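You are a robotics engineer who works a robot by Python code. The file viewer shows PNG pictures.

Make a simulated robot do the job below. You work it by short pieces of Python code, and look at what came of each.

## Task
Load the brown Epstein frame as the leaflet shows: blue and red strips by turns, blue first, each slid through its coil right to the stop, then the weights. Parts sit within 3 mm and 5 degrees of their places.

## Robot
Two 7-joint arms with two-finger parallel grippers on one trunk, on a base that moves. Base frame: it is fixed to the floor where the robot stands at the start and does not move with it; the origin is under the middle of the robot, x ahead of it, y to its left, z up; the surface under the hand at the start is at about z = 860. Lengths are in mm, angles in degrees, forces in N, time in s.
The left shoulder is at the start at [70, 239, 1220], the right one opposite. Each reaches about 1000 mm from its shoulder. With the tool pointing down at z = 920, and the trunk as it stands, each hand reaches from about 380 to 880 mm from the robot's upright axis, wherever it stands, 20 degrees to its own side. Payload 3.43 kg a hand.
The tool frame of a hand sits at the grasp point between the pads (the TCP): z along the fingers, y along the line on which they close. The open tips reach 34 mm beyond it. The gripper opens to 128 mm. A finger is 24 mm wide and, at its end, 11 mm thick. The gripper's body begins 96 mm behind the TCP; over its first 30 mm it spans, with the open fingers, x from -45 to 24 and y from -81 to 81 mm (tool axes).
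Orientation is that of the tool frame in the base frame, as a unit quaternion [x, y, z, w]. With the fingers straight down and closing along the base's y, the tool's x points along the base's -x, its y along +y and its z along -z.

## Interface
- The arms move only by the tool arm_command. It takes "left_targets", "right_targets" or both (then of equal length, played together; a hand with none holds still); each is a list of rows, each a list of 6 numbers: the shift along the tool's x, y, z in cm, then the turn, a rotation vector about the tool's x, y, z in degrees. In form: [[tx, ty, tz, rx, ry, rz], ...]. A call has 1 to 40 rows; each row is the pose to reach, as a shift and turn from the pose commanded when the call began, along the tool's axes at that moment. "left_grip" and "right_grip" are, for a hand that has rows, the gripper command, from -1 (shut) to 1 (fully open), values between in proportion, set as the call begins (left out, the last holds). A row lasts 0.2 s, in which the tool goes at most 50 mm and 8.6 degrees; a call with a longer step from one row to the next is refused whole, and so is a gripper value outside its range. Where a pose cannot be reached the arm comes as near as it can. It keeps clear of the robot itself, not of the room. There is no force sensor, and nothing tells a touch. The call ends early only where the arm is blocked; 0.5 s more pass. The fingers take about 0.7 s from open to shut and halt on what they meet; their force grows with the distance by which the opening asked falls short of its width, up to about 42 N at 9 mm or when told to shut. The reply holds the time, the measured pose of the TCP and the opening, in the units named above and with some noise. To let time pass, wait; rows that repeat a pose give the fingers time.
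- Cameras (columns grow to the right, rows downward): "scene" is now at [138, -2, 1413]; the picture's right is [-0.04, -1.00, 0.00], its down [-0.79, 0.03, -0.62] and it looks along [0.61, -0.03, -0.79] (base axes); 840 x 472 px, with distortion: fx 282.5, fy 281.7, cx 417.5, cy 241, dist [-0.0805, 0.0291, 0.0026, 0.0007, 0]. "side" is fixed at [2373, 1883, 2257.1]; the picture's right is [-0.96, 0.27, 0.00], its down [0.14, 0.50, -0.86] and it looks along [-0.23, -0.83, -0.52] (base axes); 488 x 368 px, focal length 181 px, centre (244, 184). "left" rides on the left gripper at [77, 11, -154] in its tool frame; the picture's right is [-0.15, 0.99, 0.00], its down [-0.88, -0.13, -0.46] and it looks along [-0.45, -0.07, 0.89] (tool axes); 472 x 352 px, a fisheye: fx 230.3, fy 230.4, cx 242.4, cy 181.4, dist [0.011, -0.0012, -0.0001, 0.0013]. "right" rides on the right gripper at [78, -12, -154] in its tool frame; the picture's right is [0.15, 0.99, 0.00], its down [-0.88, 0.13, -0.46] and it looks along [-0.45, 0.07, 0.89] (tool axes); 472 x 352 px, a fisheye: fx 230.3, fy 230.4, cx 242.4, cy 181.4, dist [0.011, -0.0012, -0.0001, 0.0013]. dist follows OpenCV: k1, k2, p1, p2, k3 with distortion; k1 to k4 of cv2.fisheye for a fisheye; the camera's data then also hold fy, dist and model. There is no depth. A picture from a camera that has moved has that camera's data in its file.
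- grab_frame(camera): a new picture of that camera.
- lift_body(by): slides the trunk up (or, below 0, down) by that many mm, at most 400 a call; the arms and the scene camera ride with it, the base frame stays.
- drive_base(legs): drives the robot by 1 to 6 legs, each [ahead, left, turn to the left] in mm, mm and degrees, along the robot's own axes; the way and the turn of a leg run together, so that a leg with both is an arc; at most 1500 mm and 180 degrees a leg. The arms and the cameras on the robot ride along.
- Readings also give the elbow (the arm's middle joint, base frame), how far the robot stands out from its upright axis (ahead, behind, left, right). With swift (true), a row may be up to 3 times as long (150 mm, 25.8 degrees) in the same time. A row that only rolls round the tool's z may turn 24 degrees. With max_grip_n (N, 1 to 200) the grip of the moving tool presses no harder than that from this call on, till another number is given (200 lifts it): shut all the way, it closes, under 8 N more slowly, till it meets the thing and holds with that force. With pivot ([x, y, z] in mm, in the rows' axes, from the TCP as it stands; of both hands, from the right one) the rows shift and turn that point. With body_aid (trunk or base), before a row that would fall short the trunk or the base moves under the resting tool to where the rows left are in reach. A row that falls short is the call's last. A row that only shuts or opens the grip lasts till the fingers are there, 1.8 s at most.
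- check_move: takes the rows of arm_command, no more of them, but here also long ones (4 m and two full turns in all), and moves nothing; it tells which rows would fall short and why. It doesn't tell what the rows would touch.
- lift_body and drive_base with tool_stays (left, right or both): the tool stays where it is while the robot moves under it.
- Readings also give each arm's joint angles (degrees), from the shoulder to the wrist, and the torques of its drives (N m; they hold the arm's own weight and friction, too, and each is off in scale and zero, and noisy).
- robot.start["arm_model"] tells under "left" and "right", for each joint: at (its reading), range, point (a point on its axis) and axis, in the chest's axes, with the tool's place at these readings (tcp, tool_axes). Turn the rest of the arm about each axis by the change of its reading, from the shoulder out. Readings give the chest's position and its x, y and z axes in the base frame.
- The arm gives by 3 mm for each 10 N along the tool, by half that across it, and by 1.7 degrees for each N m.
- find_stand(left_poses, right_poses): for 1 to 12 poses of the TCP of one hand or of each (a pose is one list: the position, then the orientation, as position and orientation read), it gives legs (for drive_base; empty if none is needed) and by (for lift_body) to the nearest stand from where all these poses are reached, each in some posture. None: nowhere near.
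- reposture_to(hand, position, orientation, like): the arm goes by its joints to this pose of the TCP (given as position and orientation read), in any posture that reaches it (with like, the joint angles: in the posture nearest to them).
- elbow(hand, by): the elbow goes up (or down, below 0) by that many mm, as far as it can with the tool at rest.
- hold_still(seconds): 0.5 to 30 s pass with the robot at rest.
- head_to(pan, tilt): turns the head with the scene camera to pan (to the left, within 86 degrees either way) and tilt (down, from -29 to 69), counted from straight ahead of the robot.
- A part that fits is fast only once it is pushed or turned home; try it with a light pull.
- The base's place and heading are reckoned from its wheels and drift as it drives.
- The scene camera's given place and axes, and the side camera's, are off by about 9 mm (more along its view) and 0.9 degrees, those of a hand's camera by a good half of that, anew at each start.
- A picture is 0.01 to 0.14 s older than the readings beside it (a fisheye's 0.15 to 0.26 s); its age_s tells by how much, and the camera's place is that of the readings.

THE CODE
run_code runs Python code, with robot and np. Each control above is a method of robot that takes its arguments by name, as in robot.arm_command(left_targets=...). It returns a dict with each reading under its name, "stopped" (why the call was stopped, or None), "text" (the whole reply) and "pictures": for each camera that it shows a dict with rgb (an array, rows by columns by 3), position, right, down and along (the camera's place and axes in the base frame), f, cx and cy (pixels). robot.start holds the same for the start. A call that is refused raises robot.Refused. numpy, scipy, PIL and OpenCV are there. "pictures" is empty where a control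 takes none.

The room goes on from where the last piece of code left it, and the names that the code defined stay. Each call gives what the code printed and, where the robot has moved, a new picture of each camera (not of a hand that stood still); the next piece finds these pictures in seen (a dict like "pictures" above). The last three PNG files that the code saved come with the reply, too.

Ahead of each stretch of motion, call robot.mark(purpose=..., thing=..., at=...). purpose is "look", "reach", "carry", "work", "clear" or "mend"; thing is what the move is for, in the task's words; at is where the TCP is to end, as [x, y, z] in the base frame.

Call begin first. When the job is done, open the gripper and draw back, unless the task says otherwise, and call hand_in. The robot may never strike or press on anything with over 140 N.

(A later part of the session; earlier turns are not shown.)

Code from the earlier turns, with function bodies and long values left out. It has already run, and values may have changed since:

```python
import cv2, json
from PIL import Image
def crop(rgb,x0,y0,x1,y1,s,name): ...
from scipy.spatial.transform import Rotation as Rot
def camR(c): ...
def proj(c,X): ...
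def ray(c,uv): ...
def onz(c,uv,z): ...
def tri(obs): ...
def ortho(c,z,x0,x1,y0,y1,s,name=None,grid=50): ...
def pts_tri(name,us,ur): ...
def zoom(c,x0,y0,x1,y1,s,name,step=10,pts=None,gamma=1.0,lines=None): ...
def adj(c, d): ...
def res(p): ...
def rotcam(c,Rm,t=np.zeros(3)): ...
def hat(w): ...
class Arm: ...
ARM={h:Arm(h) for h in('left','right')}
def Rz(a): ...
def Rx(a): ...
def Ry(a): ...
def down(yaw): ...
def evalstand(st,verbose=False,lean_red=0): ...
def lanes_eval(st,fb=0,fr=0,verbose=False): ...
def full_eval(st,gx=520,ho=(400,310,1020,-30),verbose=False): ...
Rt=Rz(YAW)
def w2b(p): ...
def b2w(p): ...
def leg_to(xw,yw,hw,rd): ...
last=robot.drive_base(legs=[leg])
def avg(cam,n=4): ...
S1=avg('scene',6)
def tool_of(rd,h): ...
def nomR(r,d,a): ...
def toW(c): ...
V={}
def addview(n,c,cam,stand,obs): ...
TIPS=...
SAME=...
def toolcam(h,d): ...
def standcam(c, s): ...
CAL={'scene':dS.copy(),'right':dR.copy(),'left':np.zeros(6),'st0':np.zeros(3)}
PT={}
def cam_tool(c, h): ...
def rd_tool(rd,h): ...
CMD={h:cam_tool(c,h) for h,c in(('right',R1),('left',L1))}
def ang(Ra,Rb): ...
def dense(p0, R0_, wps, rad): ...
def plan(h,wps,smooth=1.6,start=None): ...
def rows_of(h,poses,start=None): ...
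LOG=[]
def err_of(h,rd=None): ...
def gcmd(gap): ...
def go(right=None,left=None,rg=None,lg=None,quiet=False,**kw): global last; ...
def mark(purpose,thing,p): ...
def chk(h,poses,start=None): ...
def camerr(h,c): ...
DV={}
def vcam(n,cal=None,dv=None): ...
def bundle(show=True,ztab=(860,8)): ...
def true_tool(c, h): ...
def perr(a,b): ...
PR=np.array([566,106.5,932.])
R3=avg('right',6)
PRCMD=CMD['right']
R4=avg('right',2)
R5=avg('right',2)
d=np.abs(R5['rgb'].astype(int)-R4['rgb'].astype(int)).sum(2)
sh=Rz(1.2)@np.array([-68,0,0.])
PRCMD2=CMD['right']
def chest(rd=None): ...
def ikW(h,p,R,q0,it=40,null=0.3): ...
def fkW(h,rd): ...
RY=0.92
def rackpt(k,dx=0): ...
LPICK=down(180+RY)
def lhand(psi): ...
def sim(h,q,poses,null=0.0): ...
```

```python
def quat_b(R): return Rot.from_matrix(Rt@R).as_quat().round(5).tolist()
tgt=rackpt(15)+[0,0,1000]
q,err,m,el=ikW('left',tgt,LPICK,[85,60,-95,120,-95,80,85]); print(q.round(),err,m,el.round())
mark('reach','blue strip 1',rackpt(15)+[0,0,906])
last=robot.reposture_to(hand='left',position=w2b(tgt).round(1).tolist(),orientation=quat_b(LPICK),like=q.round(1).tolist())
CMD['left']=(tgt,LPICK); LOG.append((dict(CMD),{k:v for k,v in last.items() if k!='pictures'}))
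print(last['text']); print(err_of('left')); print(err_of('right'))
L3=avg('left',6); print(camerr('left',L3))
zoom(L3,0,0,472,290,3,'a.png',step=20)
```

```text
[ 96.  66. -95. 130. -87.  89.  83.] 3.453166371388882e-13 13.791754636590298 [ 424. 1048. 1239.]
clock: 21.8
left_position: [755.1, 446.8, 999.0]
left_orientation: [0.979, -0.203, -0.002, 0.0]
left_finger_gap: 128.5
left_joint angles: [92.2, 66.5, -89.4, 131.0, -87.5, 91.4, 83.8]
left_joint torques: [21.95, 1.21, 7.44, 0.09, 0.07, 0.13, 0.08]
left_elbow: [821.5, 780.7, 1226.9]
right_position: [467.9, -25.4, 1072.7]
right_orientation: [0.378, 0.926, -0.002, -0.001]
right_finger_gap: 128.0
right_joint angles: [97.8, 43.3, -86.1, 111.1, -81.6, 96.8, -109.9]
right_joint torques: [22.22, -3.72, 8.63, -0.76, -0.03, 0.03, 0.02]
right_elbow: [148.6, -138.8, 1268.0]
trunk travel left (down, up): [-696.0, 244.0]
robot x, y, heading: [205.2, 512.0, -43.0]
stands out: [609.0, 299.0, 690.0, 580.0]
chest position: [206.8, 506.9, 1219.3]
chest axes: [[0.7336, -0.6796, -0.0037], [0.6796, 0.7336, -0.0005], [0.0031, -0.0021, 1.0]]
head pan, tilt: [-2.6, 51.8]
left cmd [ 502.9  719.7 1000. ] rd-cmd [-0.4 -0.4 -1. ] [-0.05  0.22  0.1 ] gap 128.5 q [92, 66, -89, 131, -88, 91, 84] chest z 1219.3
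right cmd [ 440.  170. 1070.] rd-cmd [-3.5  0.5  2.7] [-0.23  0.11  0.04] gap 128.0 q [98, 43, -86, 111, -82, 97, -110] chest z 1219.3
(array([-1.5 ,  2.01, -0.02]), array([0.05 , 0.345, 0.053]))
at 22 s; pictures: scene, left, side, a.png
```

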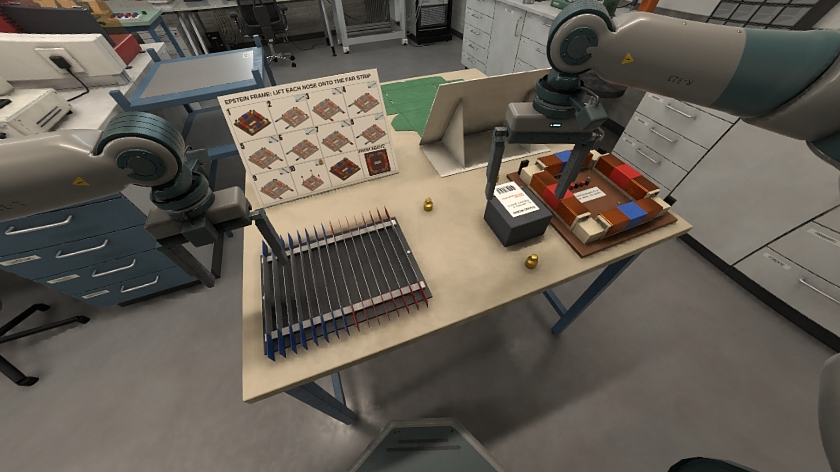

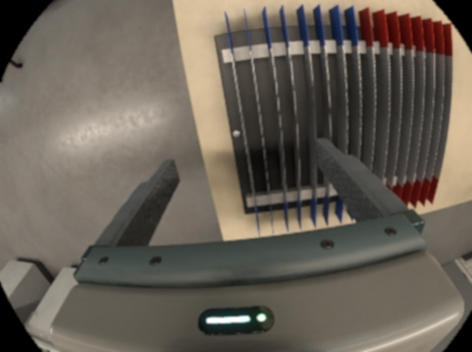

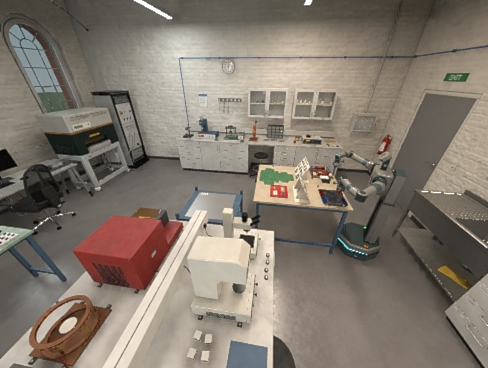

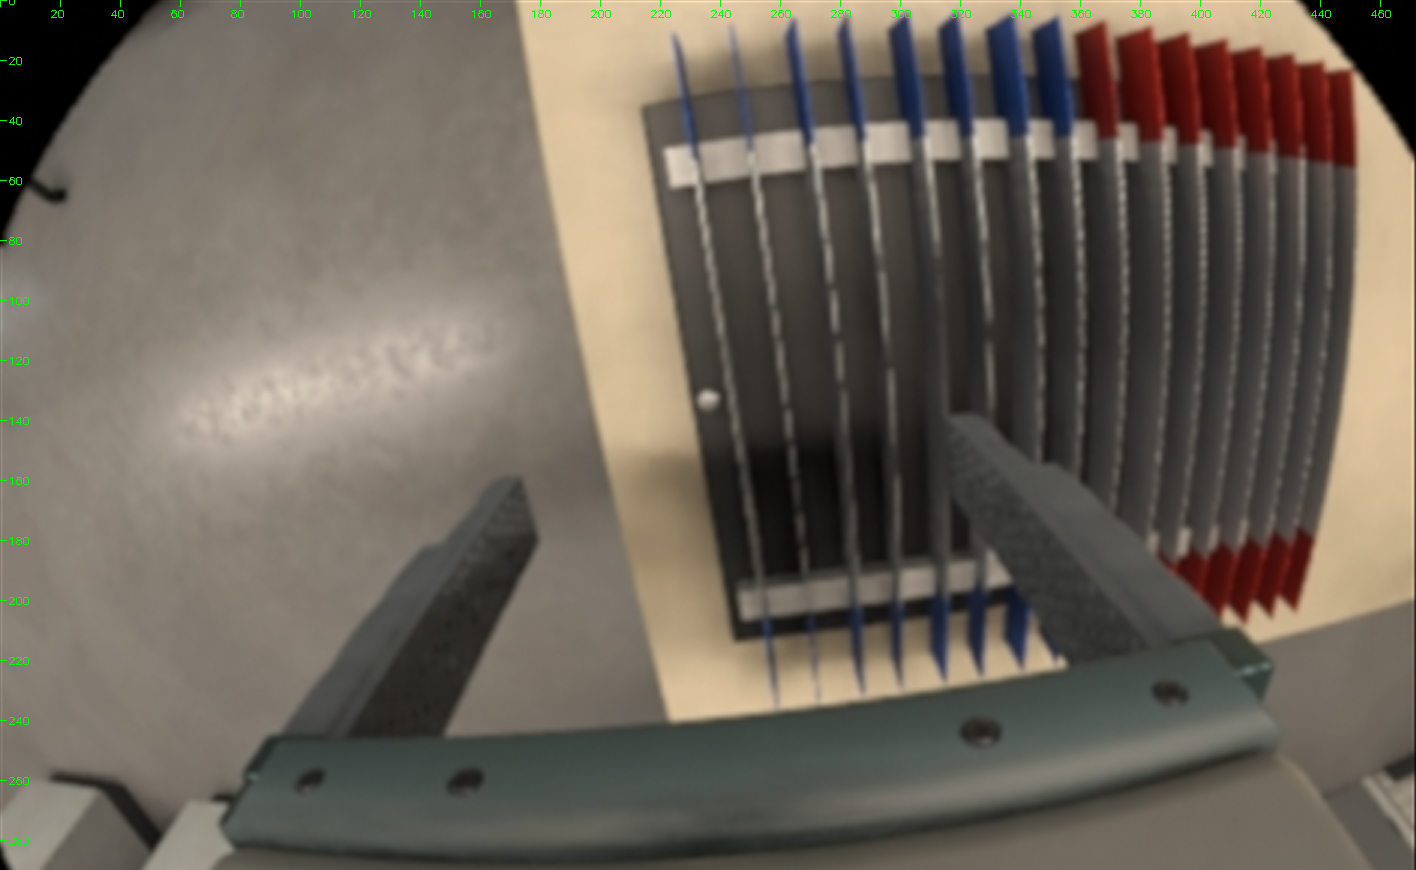

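```python
addview('L3',L3,'left',1,{'rk4':(214,35.3),'rk3':(244.3,213),'s15f':(224.2,10.5),'rkS2':(236,132.8),'s0f':(450,23.3),'s0n':(432,203.9),'s15n':(259,238)})
V['L1']['obs']['rkS2']=(209,118.2); SAME.append(['rkS','rkS2'])
TIPS['left']=[((12,-64.2,34),(173.0,158.7)),((12,64.2,34),(315.4,139.3)),((-12,64.2,34),(316.0,163.5)),((-12,-64.2,34),(179.6,180.5))]
bundle()
def sample(c,X):
    uv=proj(c,X).astype(np.float32); return cv2.remap(c['rgb'].astype(np.float32),uv[...,0],uv[...,1],cv2.INTER_CUBIC)
from scipy.signal import find_peaks
ZT=PT['s0f'][2]
def strip_prof(c,x0,x1):
    ys=np.arange(-15,335,0.2); xs=np.arange(x0,x1,1.)
    G=np.stack([*np.meshgrid(xs,ys,indexing='ij'),np.zeros((len(xs),len(ys)))],-1)@Rz(RY).T+rackpt(0)+[0,0,ZT]
    pr=sample(c,G).mean((0,2)); out=[]
    for k in range(16):
        m=np.abs(ys-21*k)<6; out.append(ys[m][np.argmax(pr[m])]-21*k)
    return np.round(out,1)
for n in('S1','L3','R1'):
    print(n,strip_prof(vcam(n),-85,-20)); print(n,strip_prof(vcam(n),20,85))
print(perr(true_tool(vcam('L3'),'left'),CMD['left']))
```

```text
{'scene': [-5.19, -4.04, 9.36, 1.02, -1.31, -0.22], 'right': [-1.66, -1.17, 12.34, -0.16, 0.4, -0.12], 'left': [-0.49, 3.36, -0.86, 0.19, -0.43, -0.38], 'st0': [4.03, 5.85, 0.75]} 109.70809243599575
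S0 [-0.15 -0.2   1.14  0.06  0.   -0.01] rms 0.32 [('pt4', [-0.2, -1.2])]
R0 [-0.28 -0.34 -0.24  0.    0.03  0.01] rms 0.31 []
S1 [ 0.04  0.1  -0.91 -0.04 -0.01  0.  ] rms 0.32 [('bb3', [-1.3, 0.2])]
R1 [ 1.12 -0.31 -0.78  0.05 -0.03 -0.09] rms 0.26 []
L1 [-0.18  0.36  0.08 -0.02 -0.02 -0.01] rms 0.46 []
L0 [ 0.18  0.   -0.77  0.01 -0.03 -0.01] rms 0.55 [('lb1', [-0.2, 1.6])]
R2 [ 0.42  0.54  3.03 -0.01  0.03  0.06] rms 0.23 []
R3 [-0.4  -0.71 -0.34 -0.02  0.02 -0.01] rms 0.26 []
L3 [ 0.86 -0.95  0.15  0.06  0.07 -0.  ] rms 0.71 [('s15n', [-0.2, -2.5])]
right [[0.2, -0.2], [0.0, -0.5], [-0.0, 0.3], [-0.6, 0.9]]
left [[0.1, -0.7], [-0.2, -0.2], [-0.2, 0.5], [0.0, 0.8]]
{'bb1': [620.8, -128.7, 919.8], 'bb2': [622.2, -187.4, 919.8], 'bb3': [667.8, -129.5, 919.9], 'bb4': [668.7, -187.4, 919.9], 'bkFL': [658.6, -15.1, 898.4], 'bkNL': [375.4, -23.1, 898.5], 'bkNR': [382.3, -307.0, 898.5], 'lb1': [538.3, 145.2, 931.4], 'lb2': [539.9, 68.5, 931.7], 'lb3': [653.5, 71.9, 931.7], 'lb4': [651.3, 147.3, 932.1], 'lf3': [748.7, 203.6, 858.6], 'lr1': [487.8, -12.9, 919.7], 'lr2': [488.9, -60.0, 920.0], 'lr3': [545.7, -11.4, 919.8], 'lr4': [547.0, -58.4, 920.0], 'nb1': [371.4, -134.6, 919.9], 'nb2': [371.1, -191.8, 919.9], 'nb3': [418.3, -134.1, 919.8], 'nb4': [419.5, -192.8, 919.9], 'pb1': [510.4, 163.4, 857.4], 'pb2': [512.9, 48.4, 857.3], 'pl1': [539.2, -108.2, 865.9], 'pl2': [498.6, -109.1, 866.0], 'pl3': [501.1, -214.8, 866.0], 'pl4': [541.6, -214.2, 866.0], 'plFL': [683.5, 12.3, 866.0], 'plNL': [347.4, 5.6, 865.9], 'plNR': [355.6, -333.0, 865.9], 'pt1': [511.6, 164.9, 928.7], 'pt2': [514.3, 47.6, 928.8], 'pt3': [618.4, 167.9, 928.7], 'pt4': [621.6, 49.6, 928.7], 'rk1': [378.4, 382.2, 859.6], 'rk2': [636.1, 387.2, 859.6], 'rk3': [372.5, 736.6, 859.7], 'rk4': [630.0, 741.9, 859.7], 'rkS':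 [507.5, 392.4, 864.1], 'rkS2': [501.2, 731.8, 864.1], 's0f': [657.3, 408.4, 891.0], 's0n': [357.9, 402.5, 891.0], 's0nb': [357.1, 400.9, 861.4], 's15f': [651.2, 724.1, 891.0], 's15n': [350.6, 717.8, 891.1], 's15nb': [351.0, 716.5, 861.4], 'scFL': [579.2, -99.9, 868.5], 'scFR': [581.7, -219.5, 868.4], 'scNL': [458.8, -102.5, 868.5], 'scNR': [461.4, -222.6, 868.4], 'tab': [300.2, 777.6, 857.3], 'tabR': [324.7, -361.2, 857.4], 'w1k': [376.8, 133.7, 888.8], 'w2k': [637.2, 292.0, 888.8], 'w3k': [682.9, 55.8, 888.8]}
S1 [ 0.2  0.4  0.2  0.4  0.4  0.2 -1.4  0.2  0.2 -1.2  0.4 -1.4  0.4 -1.4
  0.6  1. ]
S1 [ 0.8  1.   1.   1.   1.   0.8 -0.8  0.8  0.8 -0.8  0.8 -0.8  0.4 -0.6
  0.8  1.6]
L3 [-5.8  1.   1.   1.   0.8  0.8 -0.8  1.2  1.2 -0.4  0.4 -0.   1.2 -0.2
  1.2  0.6]
L3 [-5.4  1.2  0.8  0.6  0.8  0.8 -0.6  1.   1.  -0.4  1.2 -0.6  1.2 -0.2
  1.6  1.8]
R1 [-0.2 -0.2 -0.   0.2  0.2 -0.2 -1.6 -0.2 -0.2 -1.6 -0.4 -1.8  0.4 -1.8
 -0.   3.2]
R1 [ 0.4  0.8  0.2 -0.2  1.6  0.6 -0.6  1.   0.6 -0.8  1.  -0.4  1.2 -0.2
  1.   5.2]
(array([-0.71,  0.85, -0.67]), array([-0.02,  0.3 ,  0.09]))
at 22 s; pictures: none, as the robot has not moved
```

```python
RY=1.1
def rackpt(k,dx=0): return np.array([507.7,404.9,0])+Rz(RY)@[dx,21.0*k,0]
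LPICK=down(180+RY)
OFFL=np.array([-0.7,0.6,-0.6])
mark('reach','blue strip 1',rackpt(15)+[0,0,906])
go(left=plan('left',[(rackpt(15)+[0,0,931]-OFFL,LPICK,16)]),lg=9)
L4=avg('left',4); print(camerr('left',L4))
def calcam(c,cam): return adj(toW(c),CAL[cam])
c=calcam(L4,'left')
ln=[proj(c,np.array([rackpt(k,x)+[0,0,891] for x in np.linspace(-150,150,30)])) for k in(15,14,13)]
zoom(L4,160,60,340,260,5,'a.png',lines=ln,gamma=0.7); zoom(L4,160,60,340,260,5,'b.png',gamma=0.7)
```

```text
left cmd [502.4 719.2 931.6] rd-cmd [-0.1  1.2 -1. ] [-0.16  0.2  -0.08] gap 8.1 q [84, 66, -92, 131, -97, 86, 84] chest z 1219.3
(array([-0.79,  2.3 , -0.72]), array([-0.089,  0.221, -0.137]))
at 23 s; pictures: scene, left, side, a.png, b.png
```

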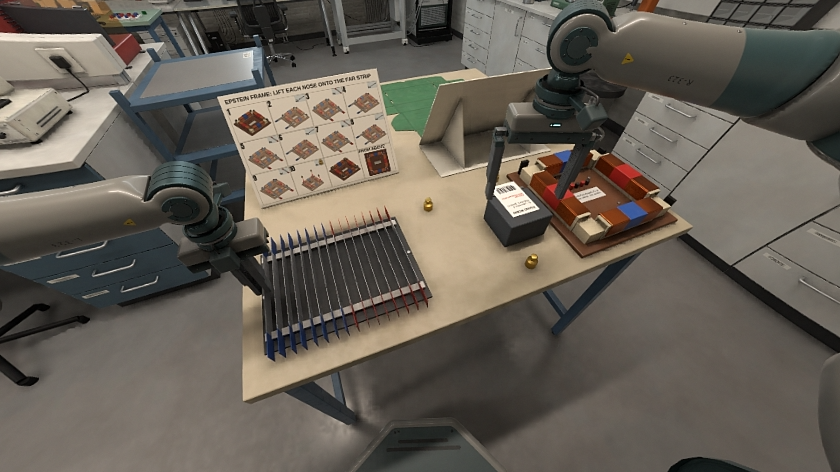

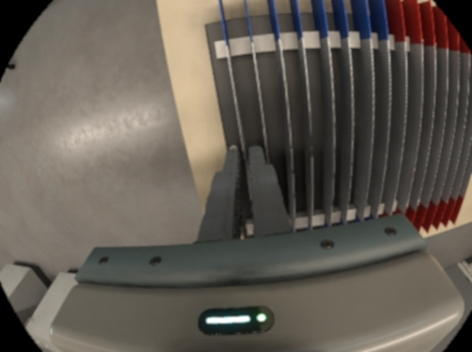

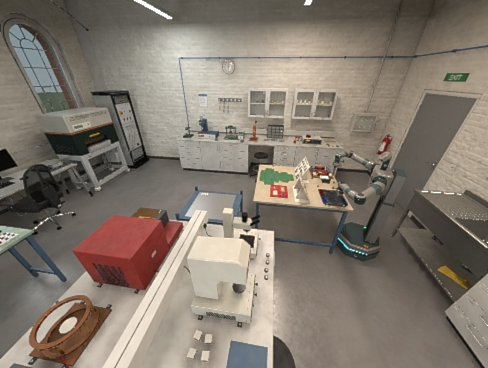

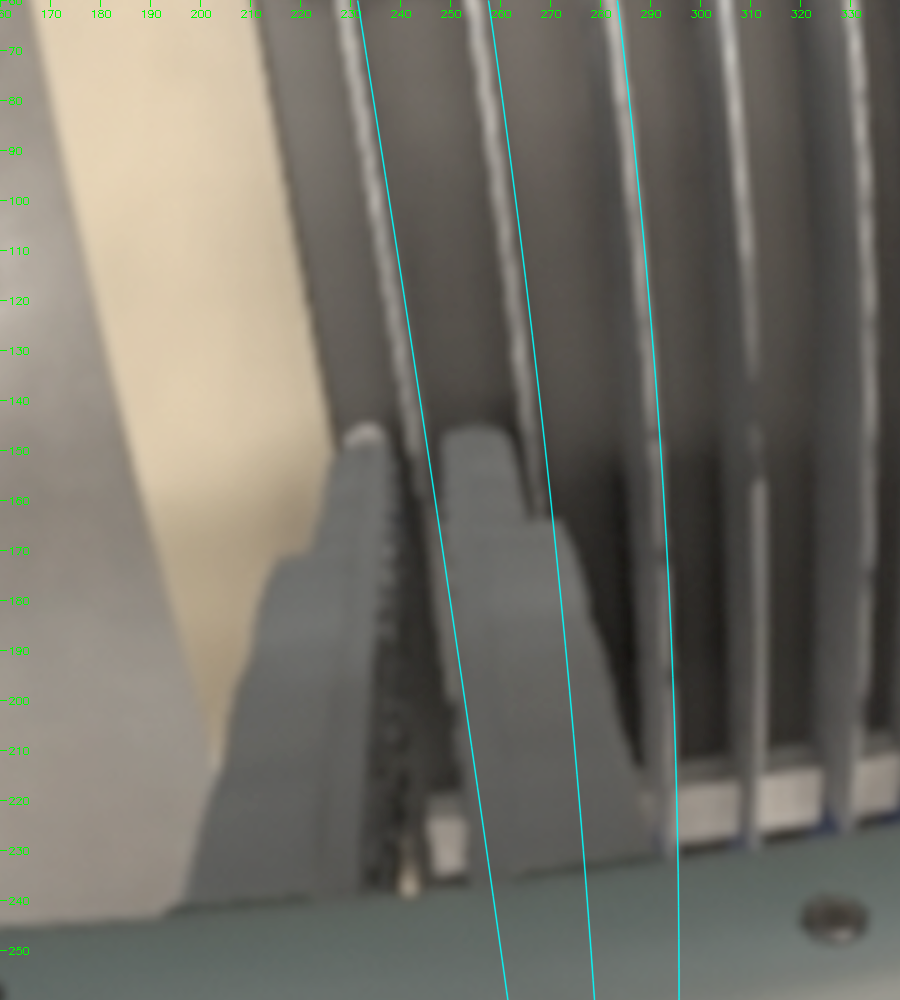

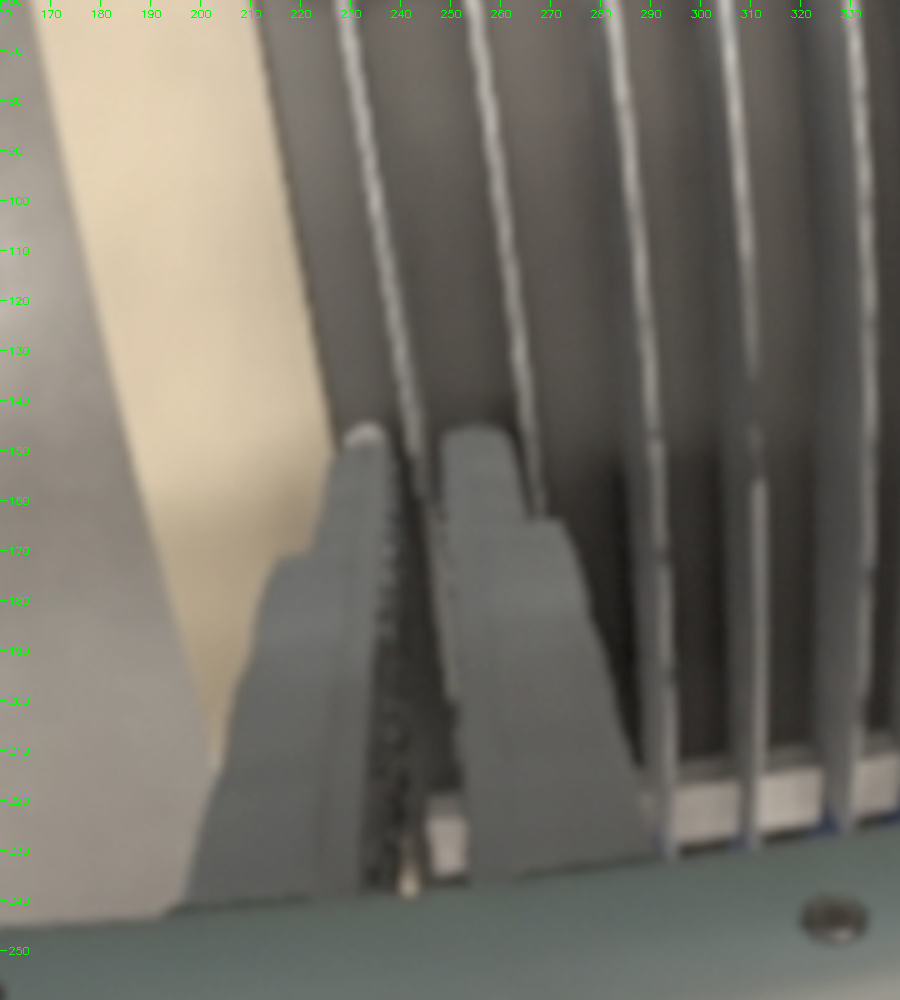

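```python
def rebase(h,dp,dr):
    CMD[h]=(CMD[h][0]+np.array(dp),Rot.from_rotvec(np.radians(dr)).as_matrix()@CMD[h][1])
rebase('right',[-2.4,0.5,2.4],[-0.22,0.1,0]); rebase('left',[-0.6,0.7,-0.7],[-0.05,0.25,0]); NLOG=len(LOG)
CH=np.array([520,250,1045.]); PSI=-40; AH=Rz(PSI)@[1,0,0]; WH=Rz(PSI)@[0,1,0]
LH=(CH+29.8*WH,lhand(PSI))
DELTA=7
def RH(flip): return (CH-138*AH+[0,0,34-DELTA],down(PSI-(180 if flip else 0)))
k=15; pk=rackpt(k)+[0,0,906]
go(left=plan('left',[(pk,LPICK,12)],1.2))
go(left=[CMD['left']],lg=0)
mark('carry','blue strip 1, to the right hand',LH[0])
pl=plan('left',[(pk+[0,0,22],LPICK,14),(pk+[0,0,60],LPICK,35),(LH[0],LH[1])])
pr=plan('right',[(RH(0)[0]+[0,0,45],RH(0)[1],25)])
chk('left',pl); print(len(pl),len(pr))
go(left=pl,right=pr,rg=52)
print(b2w(last['left_elbow']),b2w(last['right_elbow']))
```

```text
left cmd [501.7 719.8 906. ] rd-cmd [0.7 0.1 1. ] [ 0.19 -0.31 -0.08] gap 8.1 q [81, 66, -94, 130, -101, 84, 84] chest z 1219.3
left cmd [501.7 719.8 906. ] rd-cmd [ 0.5 -0.   0.8] [ 0.3  -0.28 -0.08] gap 0.0 q [81, 66, -94, 130, -101, 84, 85] chest z 1219.3
every row is in reach
17 9
right cmd [ 414.3  338.7 1117. ] rd-cmd [ 2.5  1.6 -0.9] [-0.02 -0.11 -0.14] gap 51.8 q [104, 25, -84, 116, -74, 95, -66] chest z 1218.8
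left cmd [ 539.2  272.8 1045. ] rd-cmd [ 0.8 -2.3 -0.9] [ 0.24 -0.03  0.03] gap 0.0 q [60, 18, -60, 70, -37, 69, 8] chest z 1218.8
[ 495.33723201  732.57043797 1025.6       ] [ 283.4371233    28.44990572 1318.5       ]
at 30 s; pictures: scene, right, left, side
```

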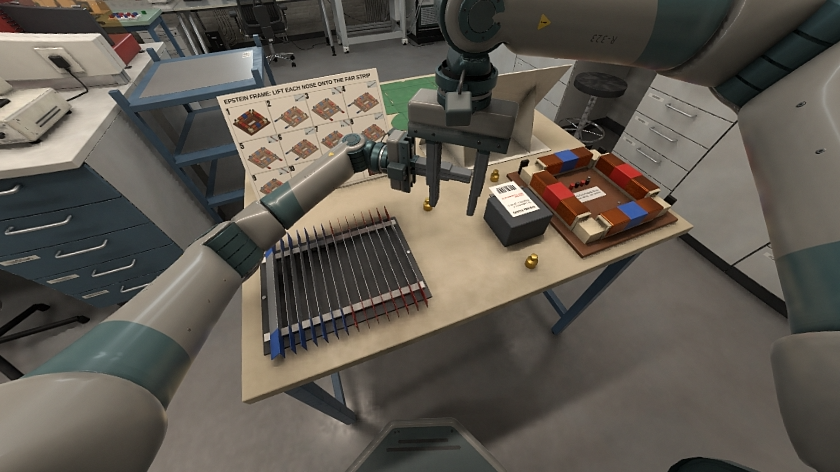

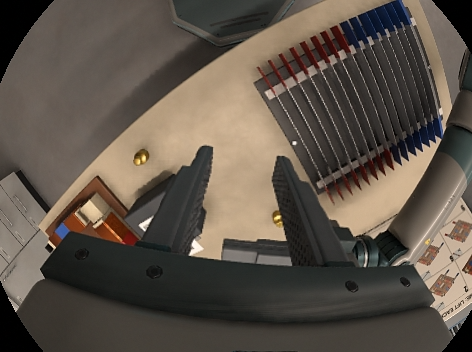

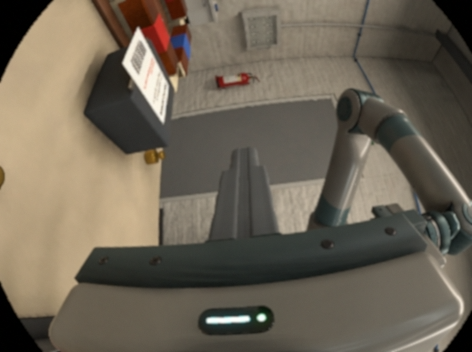

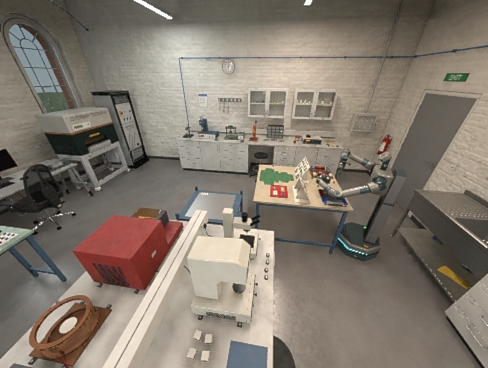

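```python
S3=avg('scene',6); R7=avg('right',4); L5=avg('left',4)
a=zoom(S3,240,225,320,375,6,None,gamma=0.8); b=zoom(S1,240,225,320,375,6,None,gamma=0.8)
Image.fromarray(np.hstack([b,a])).save('a.png')
zoom(R7,350,0,470,170,6,'b.png',gamma=0.8)
zoom(L5,190,130,300,250,8,'c.png',gamma=0.7)
for c,r in LOG[-4:]: print(r['clock'],r['left_finger_gap'],r['left_joint torques'],r['text'][:0])
```

```text
23.3 8.1 [21.08, 2.66, 7.01, 1.43, -0.04, -0.04, 0.09] 
24.6 8.1 [21.13, 2.92, 6.96, 2.19, -0.05, 0.09, 0.08] 
25.1 0.0 [21.64, 2.84, 7.54, 1.97, 0.0, -0.39, -0.11] 
29.8 0.0 [36.13, 2.13, 7.13, 5.69, 1.1, -0.02, -0.08]
at 30 s; pictures: a.png, b.png, c.png
```

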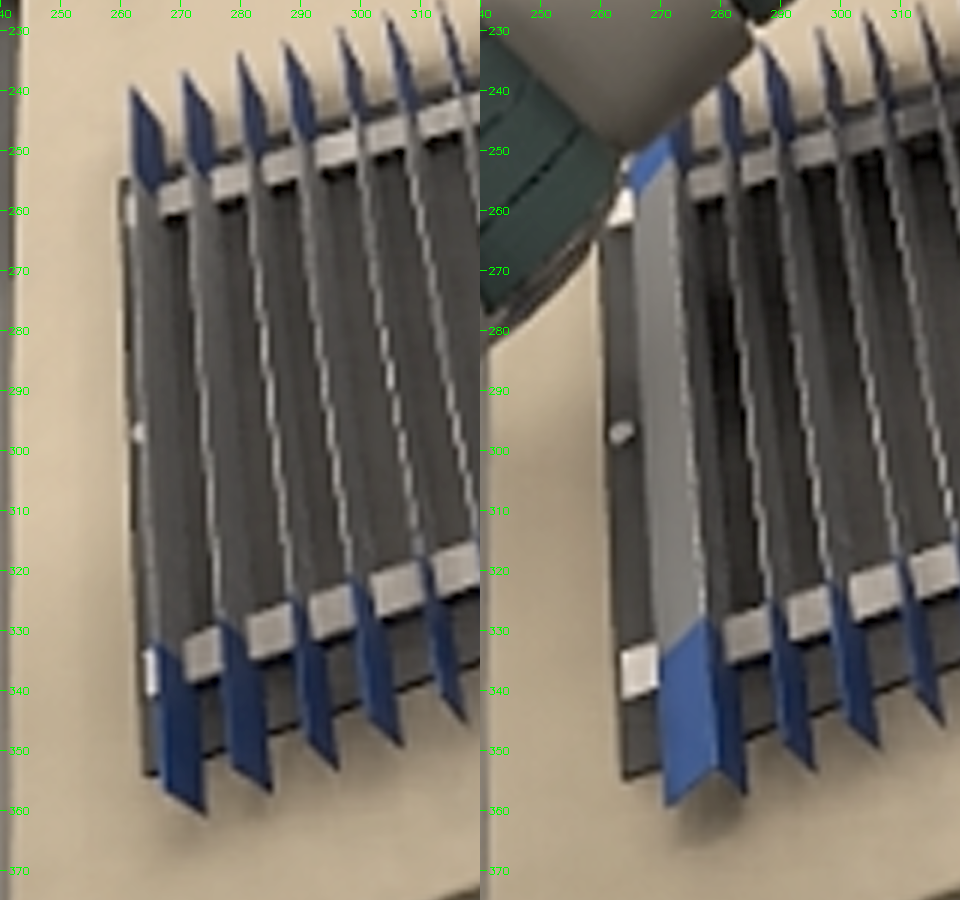

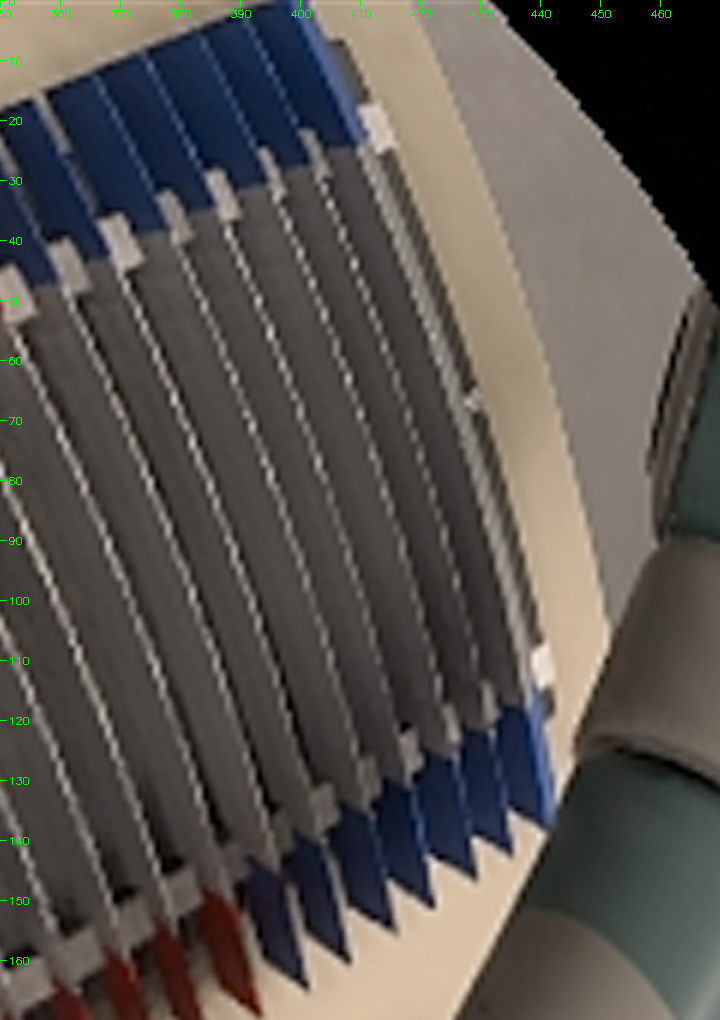

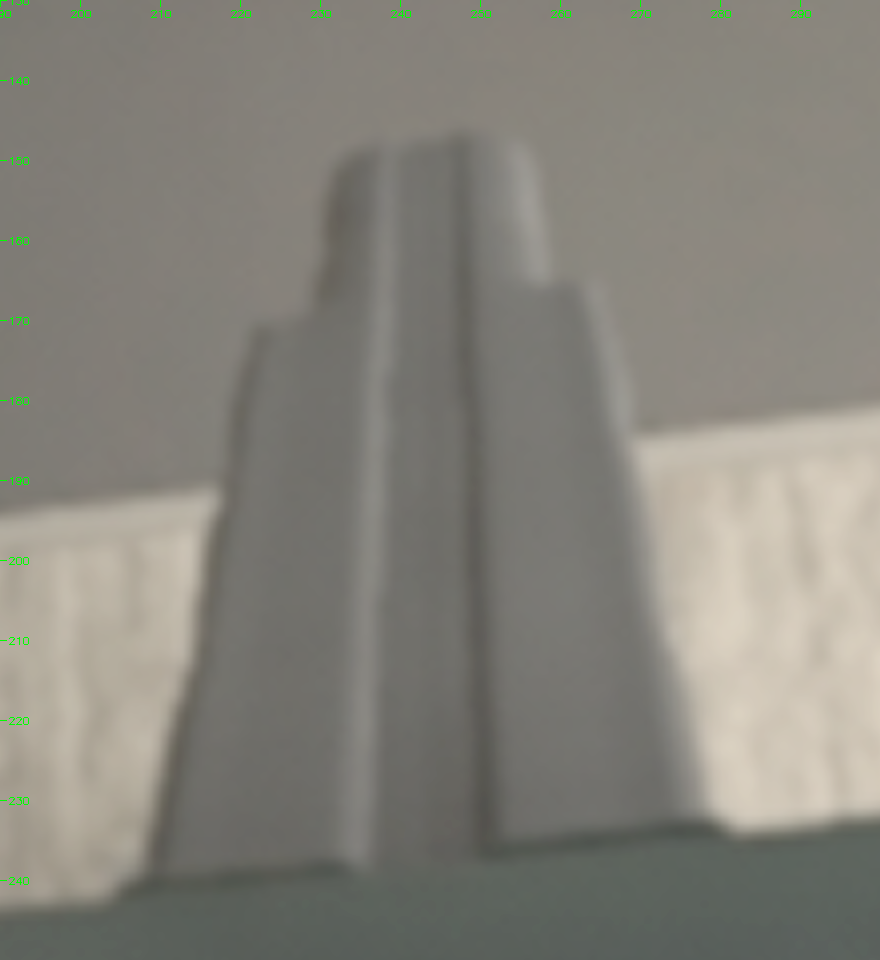

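```python
cS=adj(adj(toW(S3),DV['S1']),CAL['scene']); cR=calcam(R7,'right')
def rk(p): return (Rz(RY).T@(np.array(p)-rackpt(0))).round(1)
zoom(S3,255,320,300,368,18,'a.png',gamma=0.7,step=5,pts=proj(cS,np.array([rackpt(k,-150)+[0,0,z] for k in(15,14,13) for z in(861.2,891.2)])))
zoom(R7,415,95,455,150,16,'b.png',gamma=0.7,step=5,pts=proj(cR,np.array([rackpt(k,150)+[0,0,z] for k in(15,14,13) for z in(861.2,891.2)])))
for z in (870,873,876): print(z,rk(onz(cS,(271,359.3),z)),rk(onz(cS,(269.7,336),z)),rk(onz(cS,(265.3,258.5),z)))
for z in (889,892,895): print(z,rk(onz(cS,(280,353),z)),rk(onz(cS,(277.5,327.7),z)),rk(onz(cS,(271.7,252.5),z)))
# comb height from R3/R2 corner picks
print(tri([(vcam('R3'),(428.5,220.7)),(vcam('R2'),(396.5,193))]), tri([(vcam('R3'),(432.7,213.3)),(vcam('R2'),(400.3,185.2))]))
zoom(R3,410,195,472,260,14,'c.png',gamma=0.8,step=5)
```

```text
870 [-148.2  316.3  870. ] [-100.3  315.9  870. ] [102.9 316.5 870. ]
873 [-149.6  315.2  873. ] [-101.9  314.8  873. ] [100.1 315.3 873. ]
876 [-150.9  314.   876. ] [-103.5  313.6  876. ] [ 97.3 314.1 876. ]
889 [-150.9  292.   889. ] [-98.8 292.7 889. ] [ 98.  293.6 889. ]
892 [-152.3  290.9  892. ] [-100.4  291.6  892. ] [ 95.2 292.5 892. ]
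895 [-153.7  289.8  895. ] [-102.1  290.5  895. ] [ 92.3 291.4 895. ]
(array([618.92862536, 404.34569836, 862.23535587]), [array([-0.2,  0.3]), array([ 0.2, -0.3])]) (array([603.61902736, 404.15503313, 862.66562108]), [array([ 0.4, -0.5]), array([-0.3,  0.4])])
at 30 s; pictures: a.png, b.png, c.png
```

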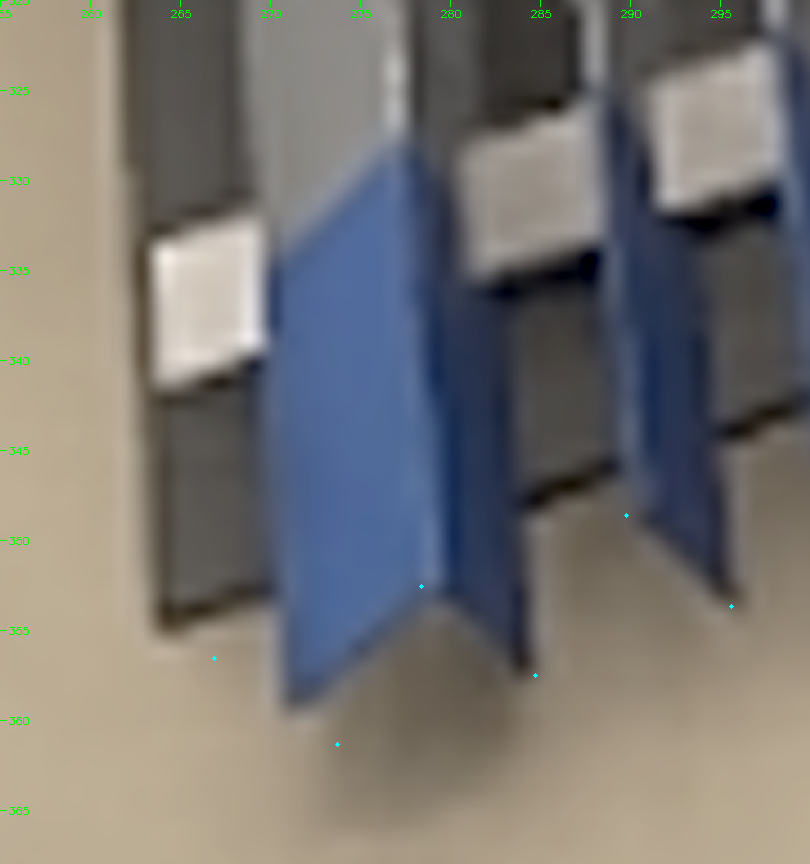

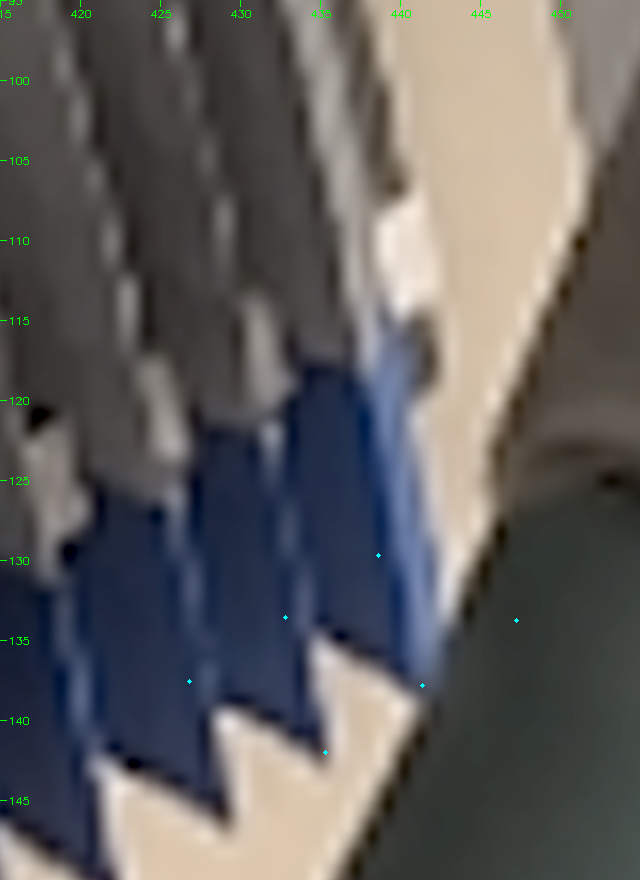

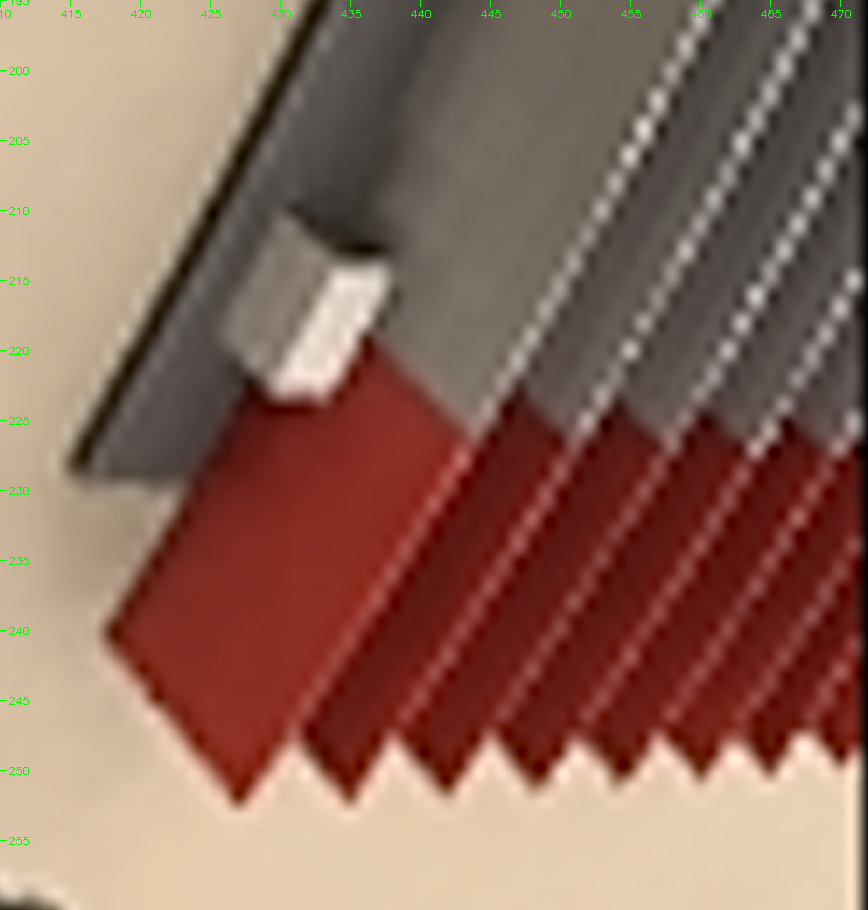

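```python
k=8; pk=rackpt(k)+[0,0,899]
mark('reach','blue strip 1',pk)
go(left=plan('left',[(pk+[0,0,85],LPICK),(pk+[0,0,35],LPICK,25),(pk,LPICK,12)]),lg=9)
La=avg('left',4); Ra=avg('right',4); Sa=avg('scene',4); print(last['left_joint torques'])
go(left=[CMD['left']]*3,lg=0); print(last['left_joint torques'])
Lb=avg('left',4)
mark('carry','blue strip 1, to the right hand',LH[0])
go(left=plan('left',[(pk+[0,0,6],LPICK,2)],1)); print(last['left_joint torques'])
Lc=avg('left',4); Rc=avg('right',4); Sc=avg('scene',4)
Image.fromarray(np.hstack([zoom(c,195,0,295,250,4,None,gamma=0.7,step=20) for c in(La,Lb,Lc)])).save('a.png')
Image.fromarray(np.hstack([zoom(c,320,0,420,190,6,None,gamma=0.7,step=20) for c in(Ra,Rc)])).save('b.png')
Image.fromarray(np.hstack([zoom(c,310,280,380,350,9,None,gamma=0.7,step=10) for c in(Sa,Sc)])).save('c.png')
```

```text
left cmd [504.5 572.9 899. ] rd-cmd [ 1.  -0.6 -0. ] [ 0.    0.   -0.08] gap 7.9 q [91, 43, -106, 122, -98, 76, 100] chest z 1221.5
[27.23, 1.58, 7.16, -0.33, -0.33, 0.27, -0.04]
left cmd [504.5 572.9 899. ] rd-cmd [ 0.8 -1.3 -0. ] [-0.03  0.11 -0.08] gap 0.0 q [91, 43, -106, 122, -98, 76, 100] chest z 1221.4
[27.63, 1.64, 6.69, 0.36, -0.38, 0.14, 0.07]
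left cmd [504.5 572.9 905. ] rd-cmd [ 1.2 -0.1 -2.1] [ 0.    0.   -0.08] gap 0.0 q [92, 43, -106, 122, -97, 77, 100] chest z 1220.8
[29.66, 1.47, 8.12, 1.4, 0.05, -0.24, -0.02]
at 36 s; pictures: scene, left, side, a.png, b.png, c.png
```

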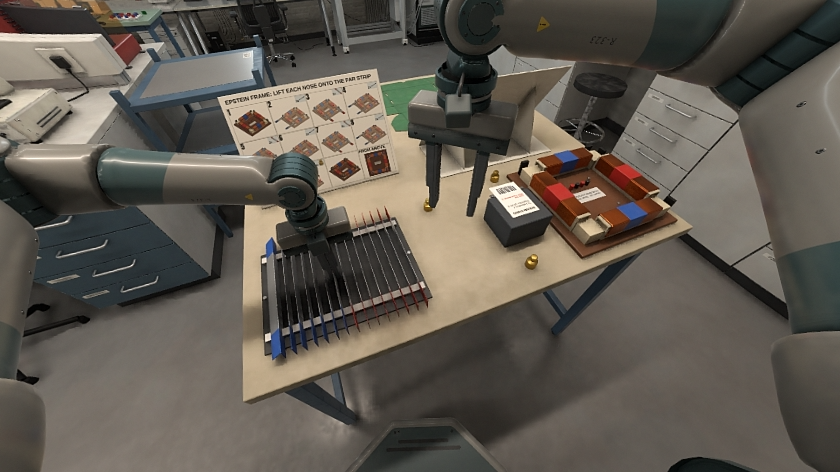

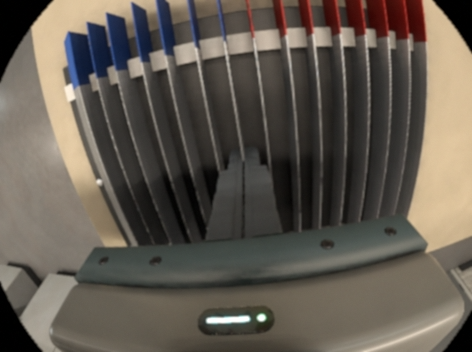

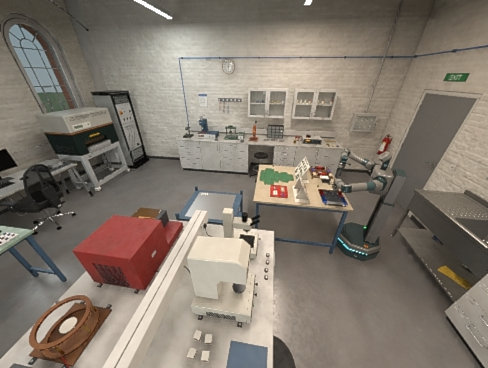

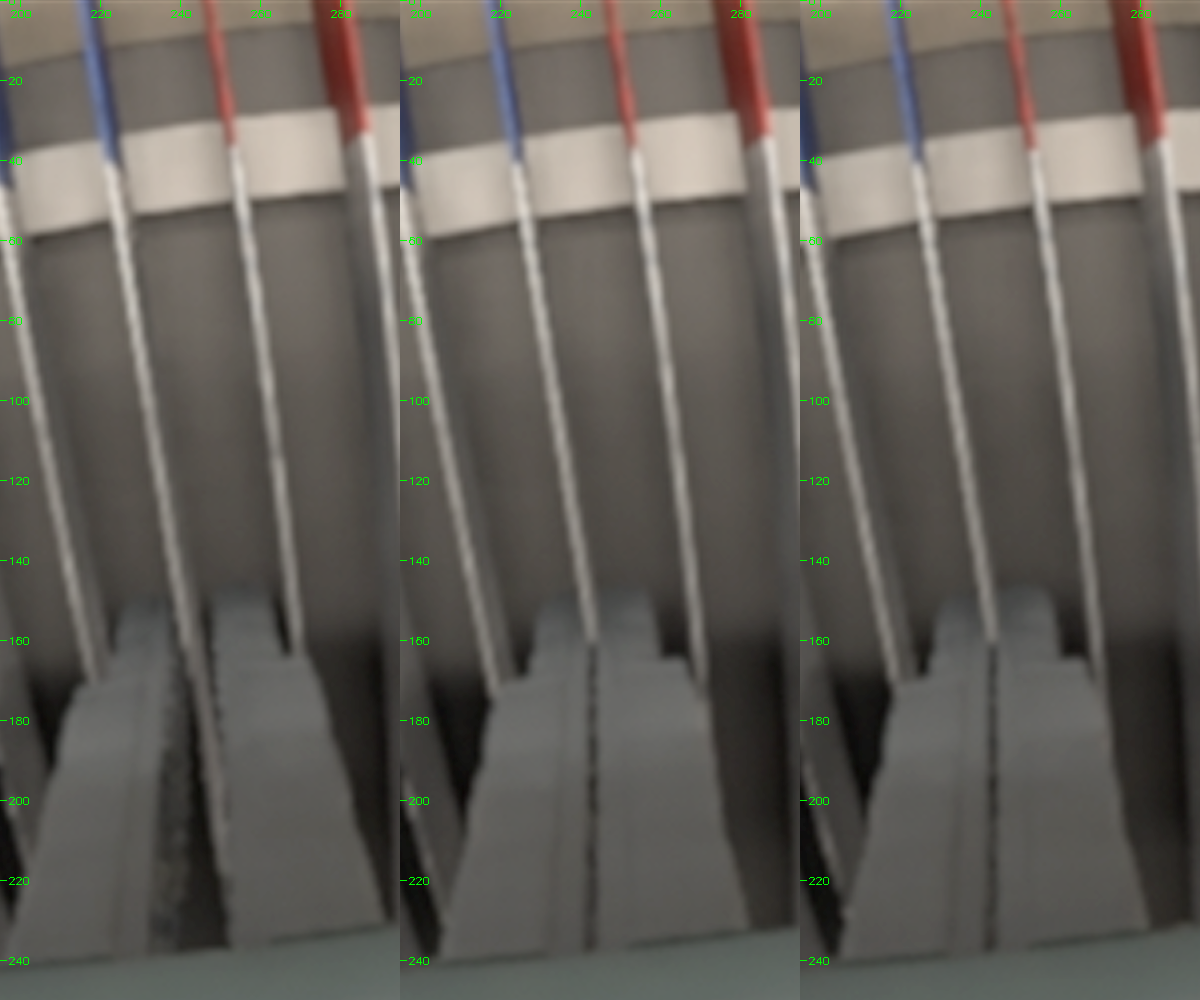

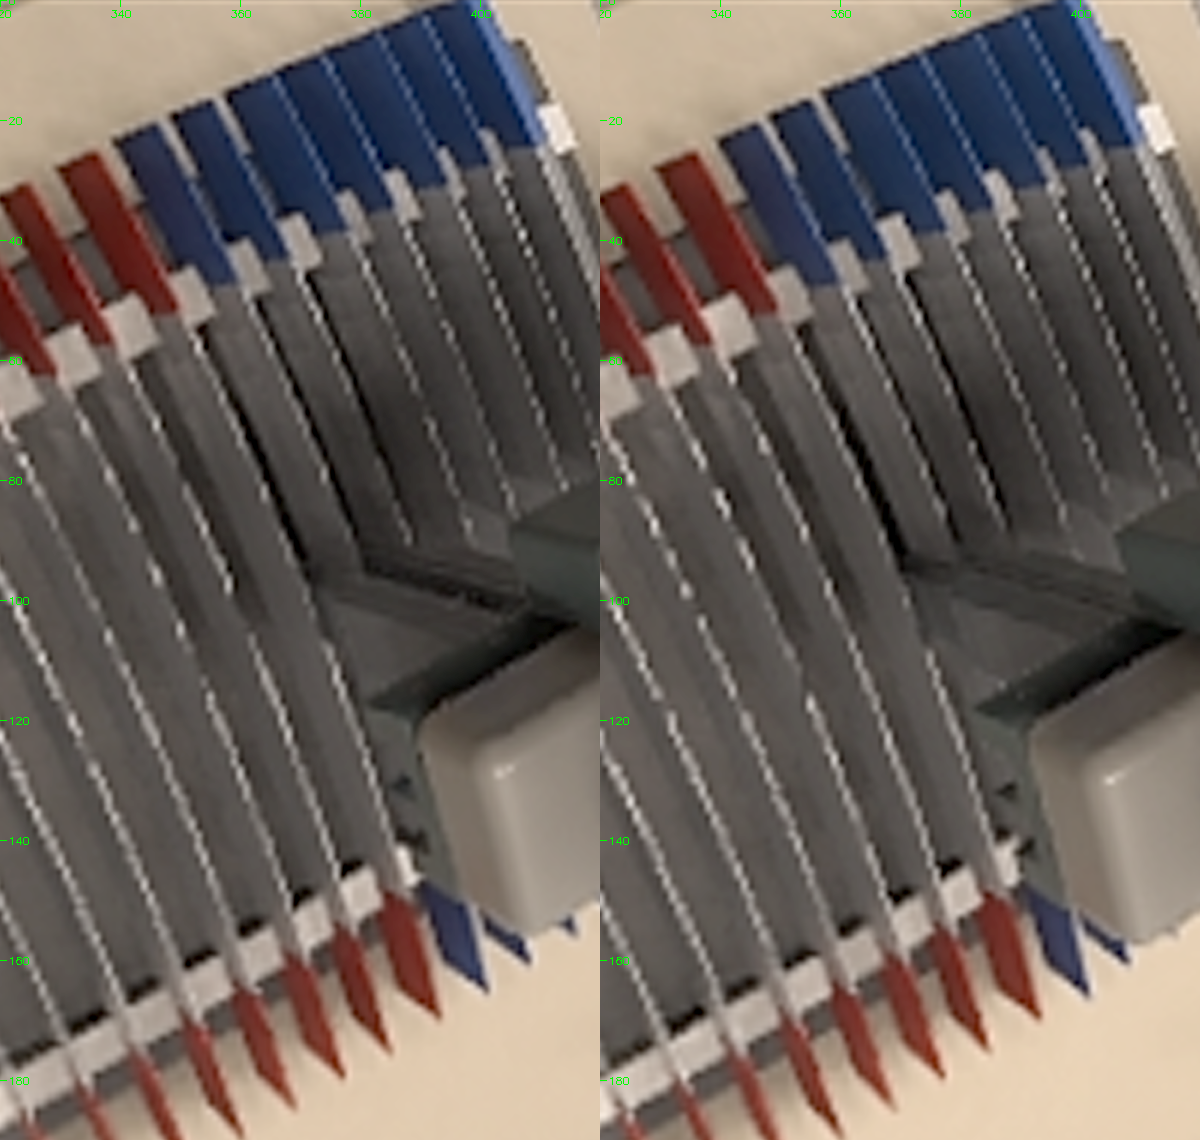

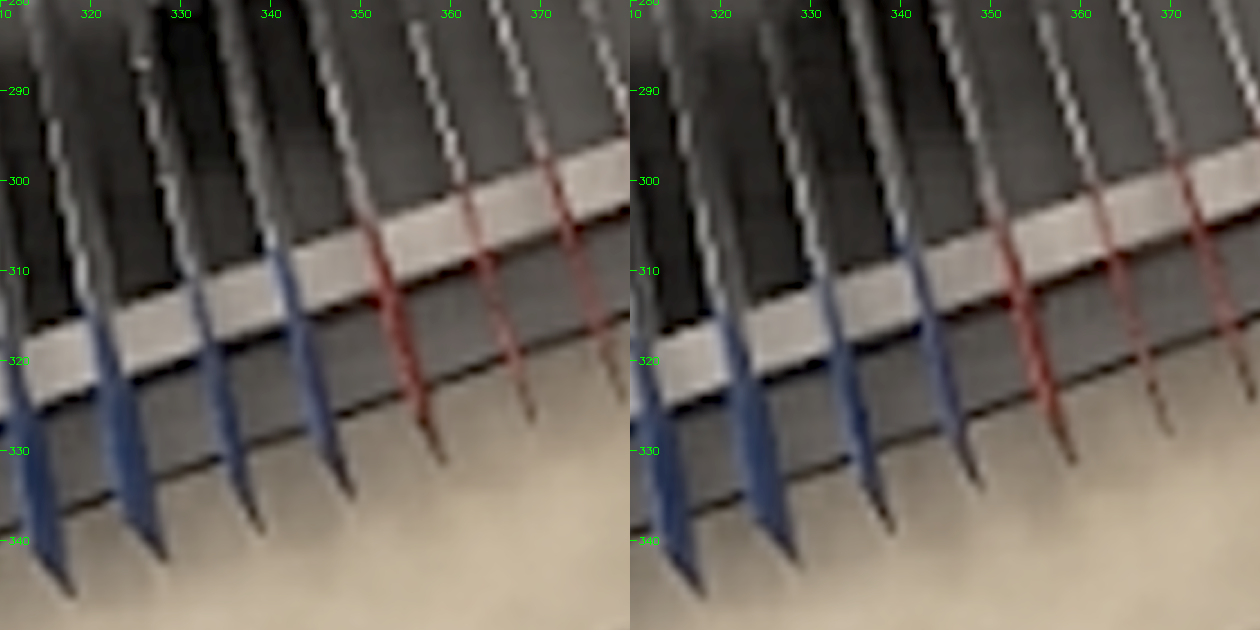

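```python
p15=rackpt(15)+[0,0,906]
for p,R in plan('left',[(p15+[0,0,22],LPICK,14),(p15+[0,0,60],LPICK,35),(LH[0],LH[1])],start=(p15,LPICK))[:6]:
    print([rk(p+R@[sx,0,45]).tolist() for sx in(-150,150)])
go(left=plan('left',[(pk+[0,0,16],LPICK,6),(pk+[0,0,55],LPICK,16)],1.2)); print(last['left_joint torques'])
Ld=avg('left',4); Rd=avg('right',4); Sd=avg('scene',4)
Image.fromarray(np.hstack([zoom(c,195,0,295,250,4,None,gamma=0.7,step=20) for c in(Lb,Ld)])).save('a.png')
zoom(Rd,320,0,450,190,6,'b.png',gamma=0.7,step=20)
```

```text
[[-150.0, 315.0, 865.4], [150.0, 315.0, 865.4]]
[[-150.0, 315.0, 878.5], [150.0, 315.0, 878.5]]
[[-150.0, 313.9, 902.9], [150.0, 313.4, 902.4]]
[[-149.8, 297.4, 926.3], [150.0, 290.2, 919.6]]
[[-149.2, 265.6, 939.9], [149.5, 244.3, 922.1]]
[[-148.1, 233.2, 952.5], [148.3, 196.0, 924.9]]
left cmd [504.5 572.9 954. ] rd-cmd [-0.2 -0.3 -0.9] [-0.11 -0.03 -0.08] gap 0.0 q [96, 44, -103, 124, -92, 80, 99] chest z 1220.8
[29.14, 0.84, 7.88, -0.17, 0.06, 0.12, 0.03]
at 38 s; pictures: scene, left, side, a.png, b.png
```

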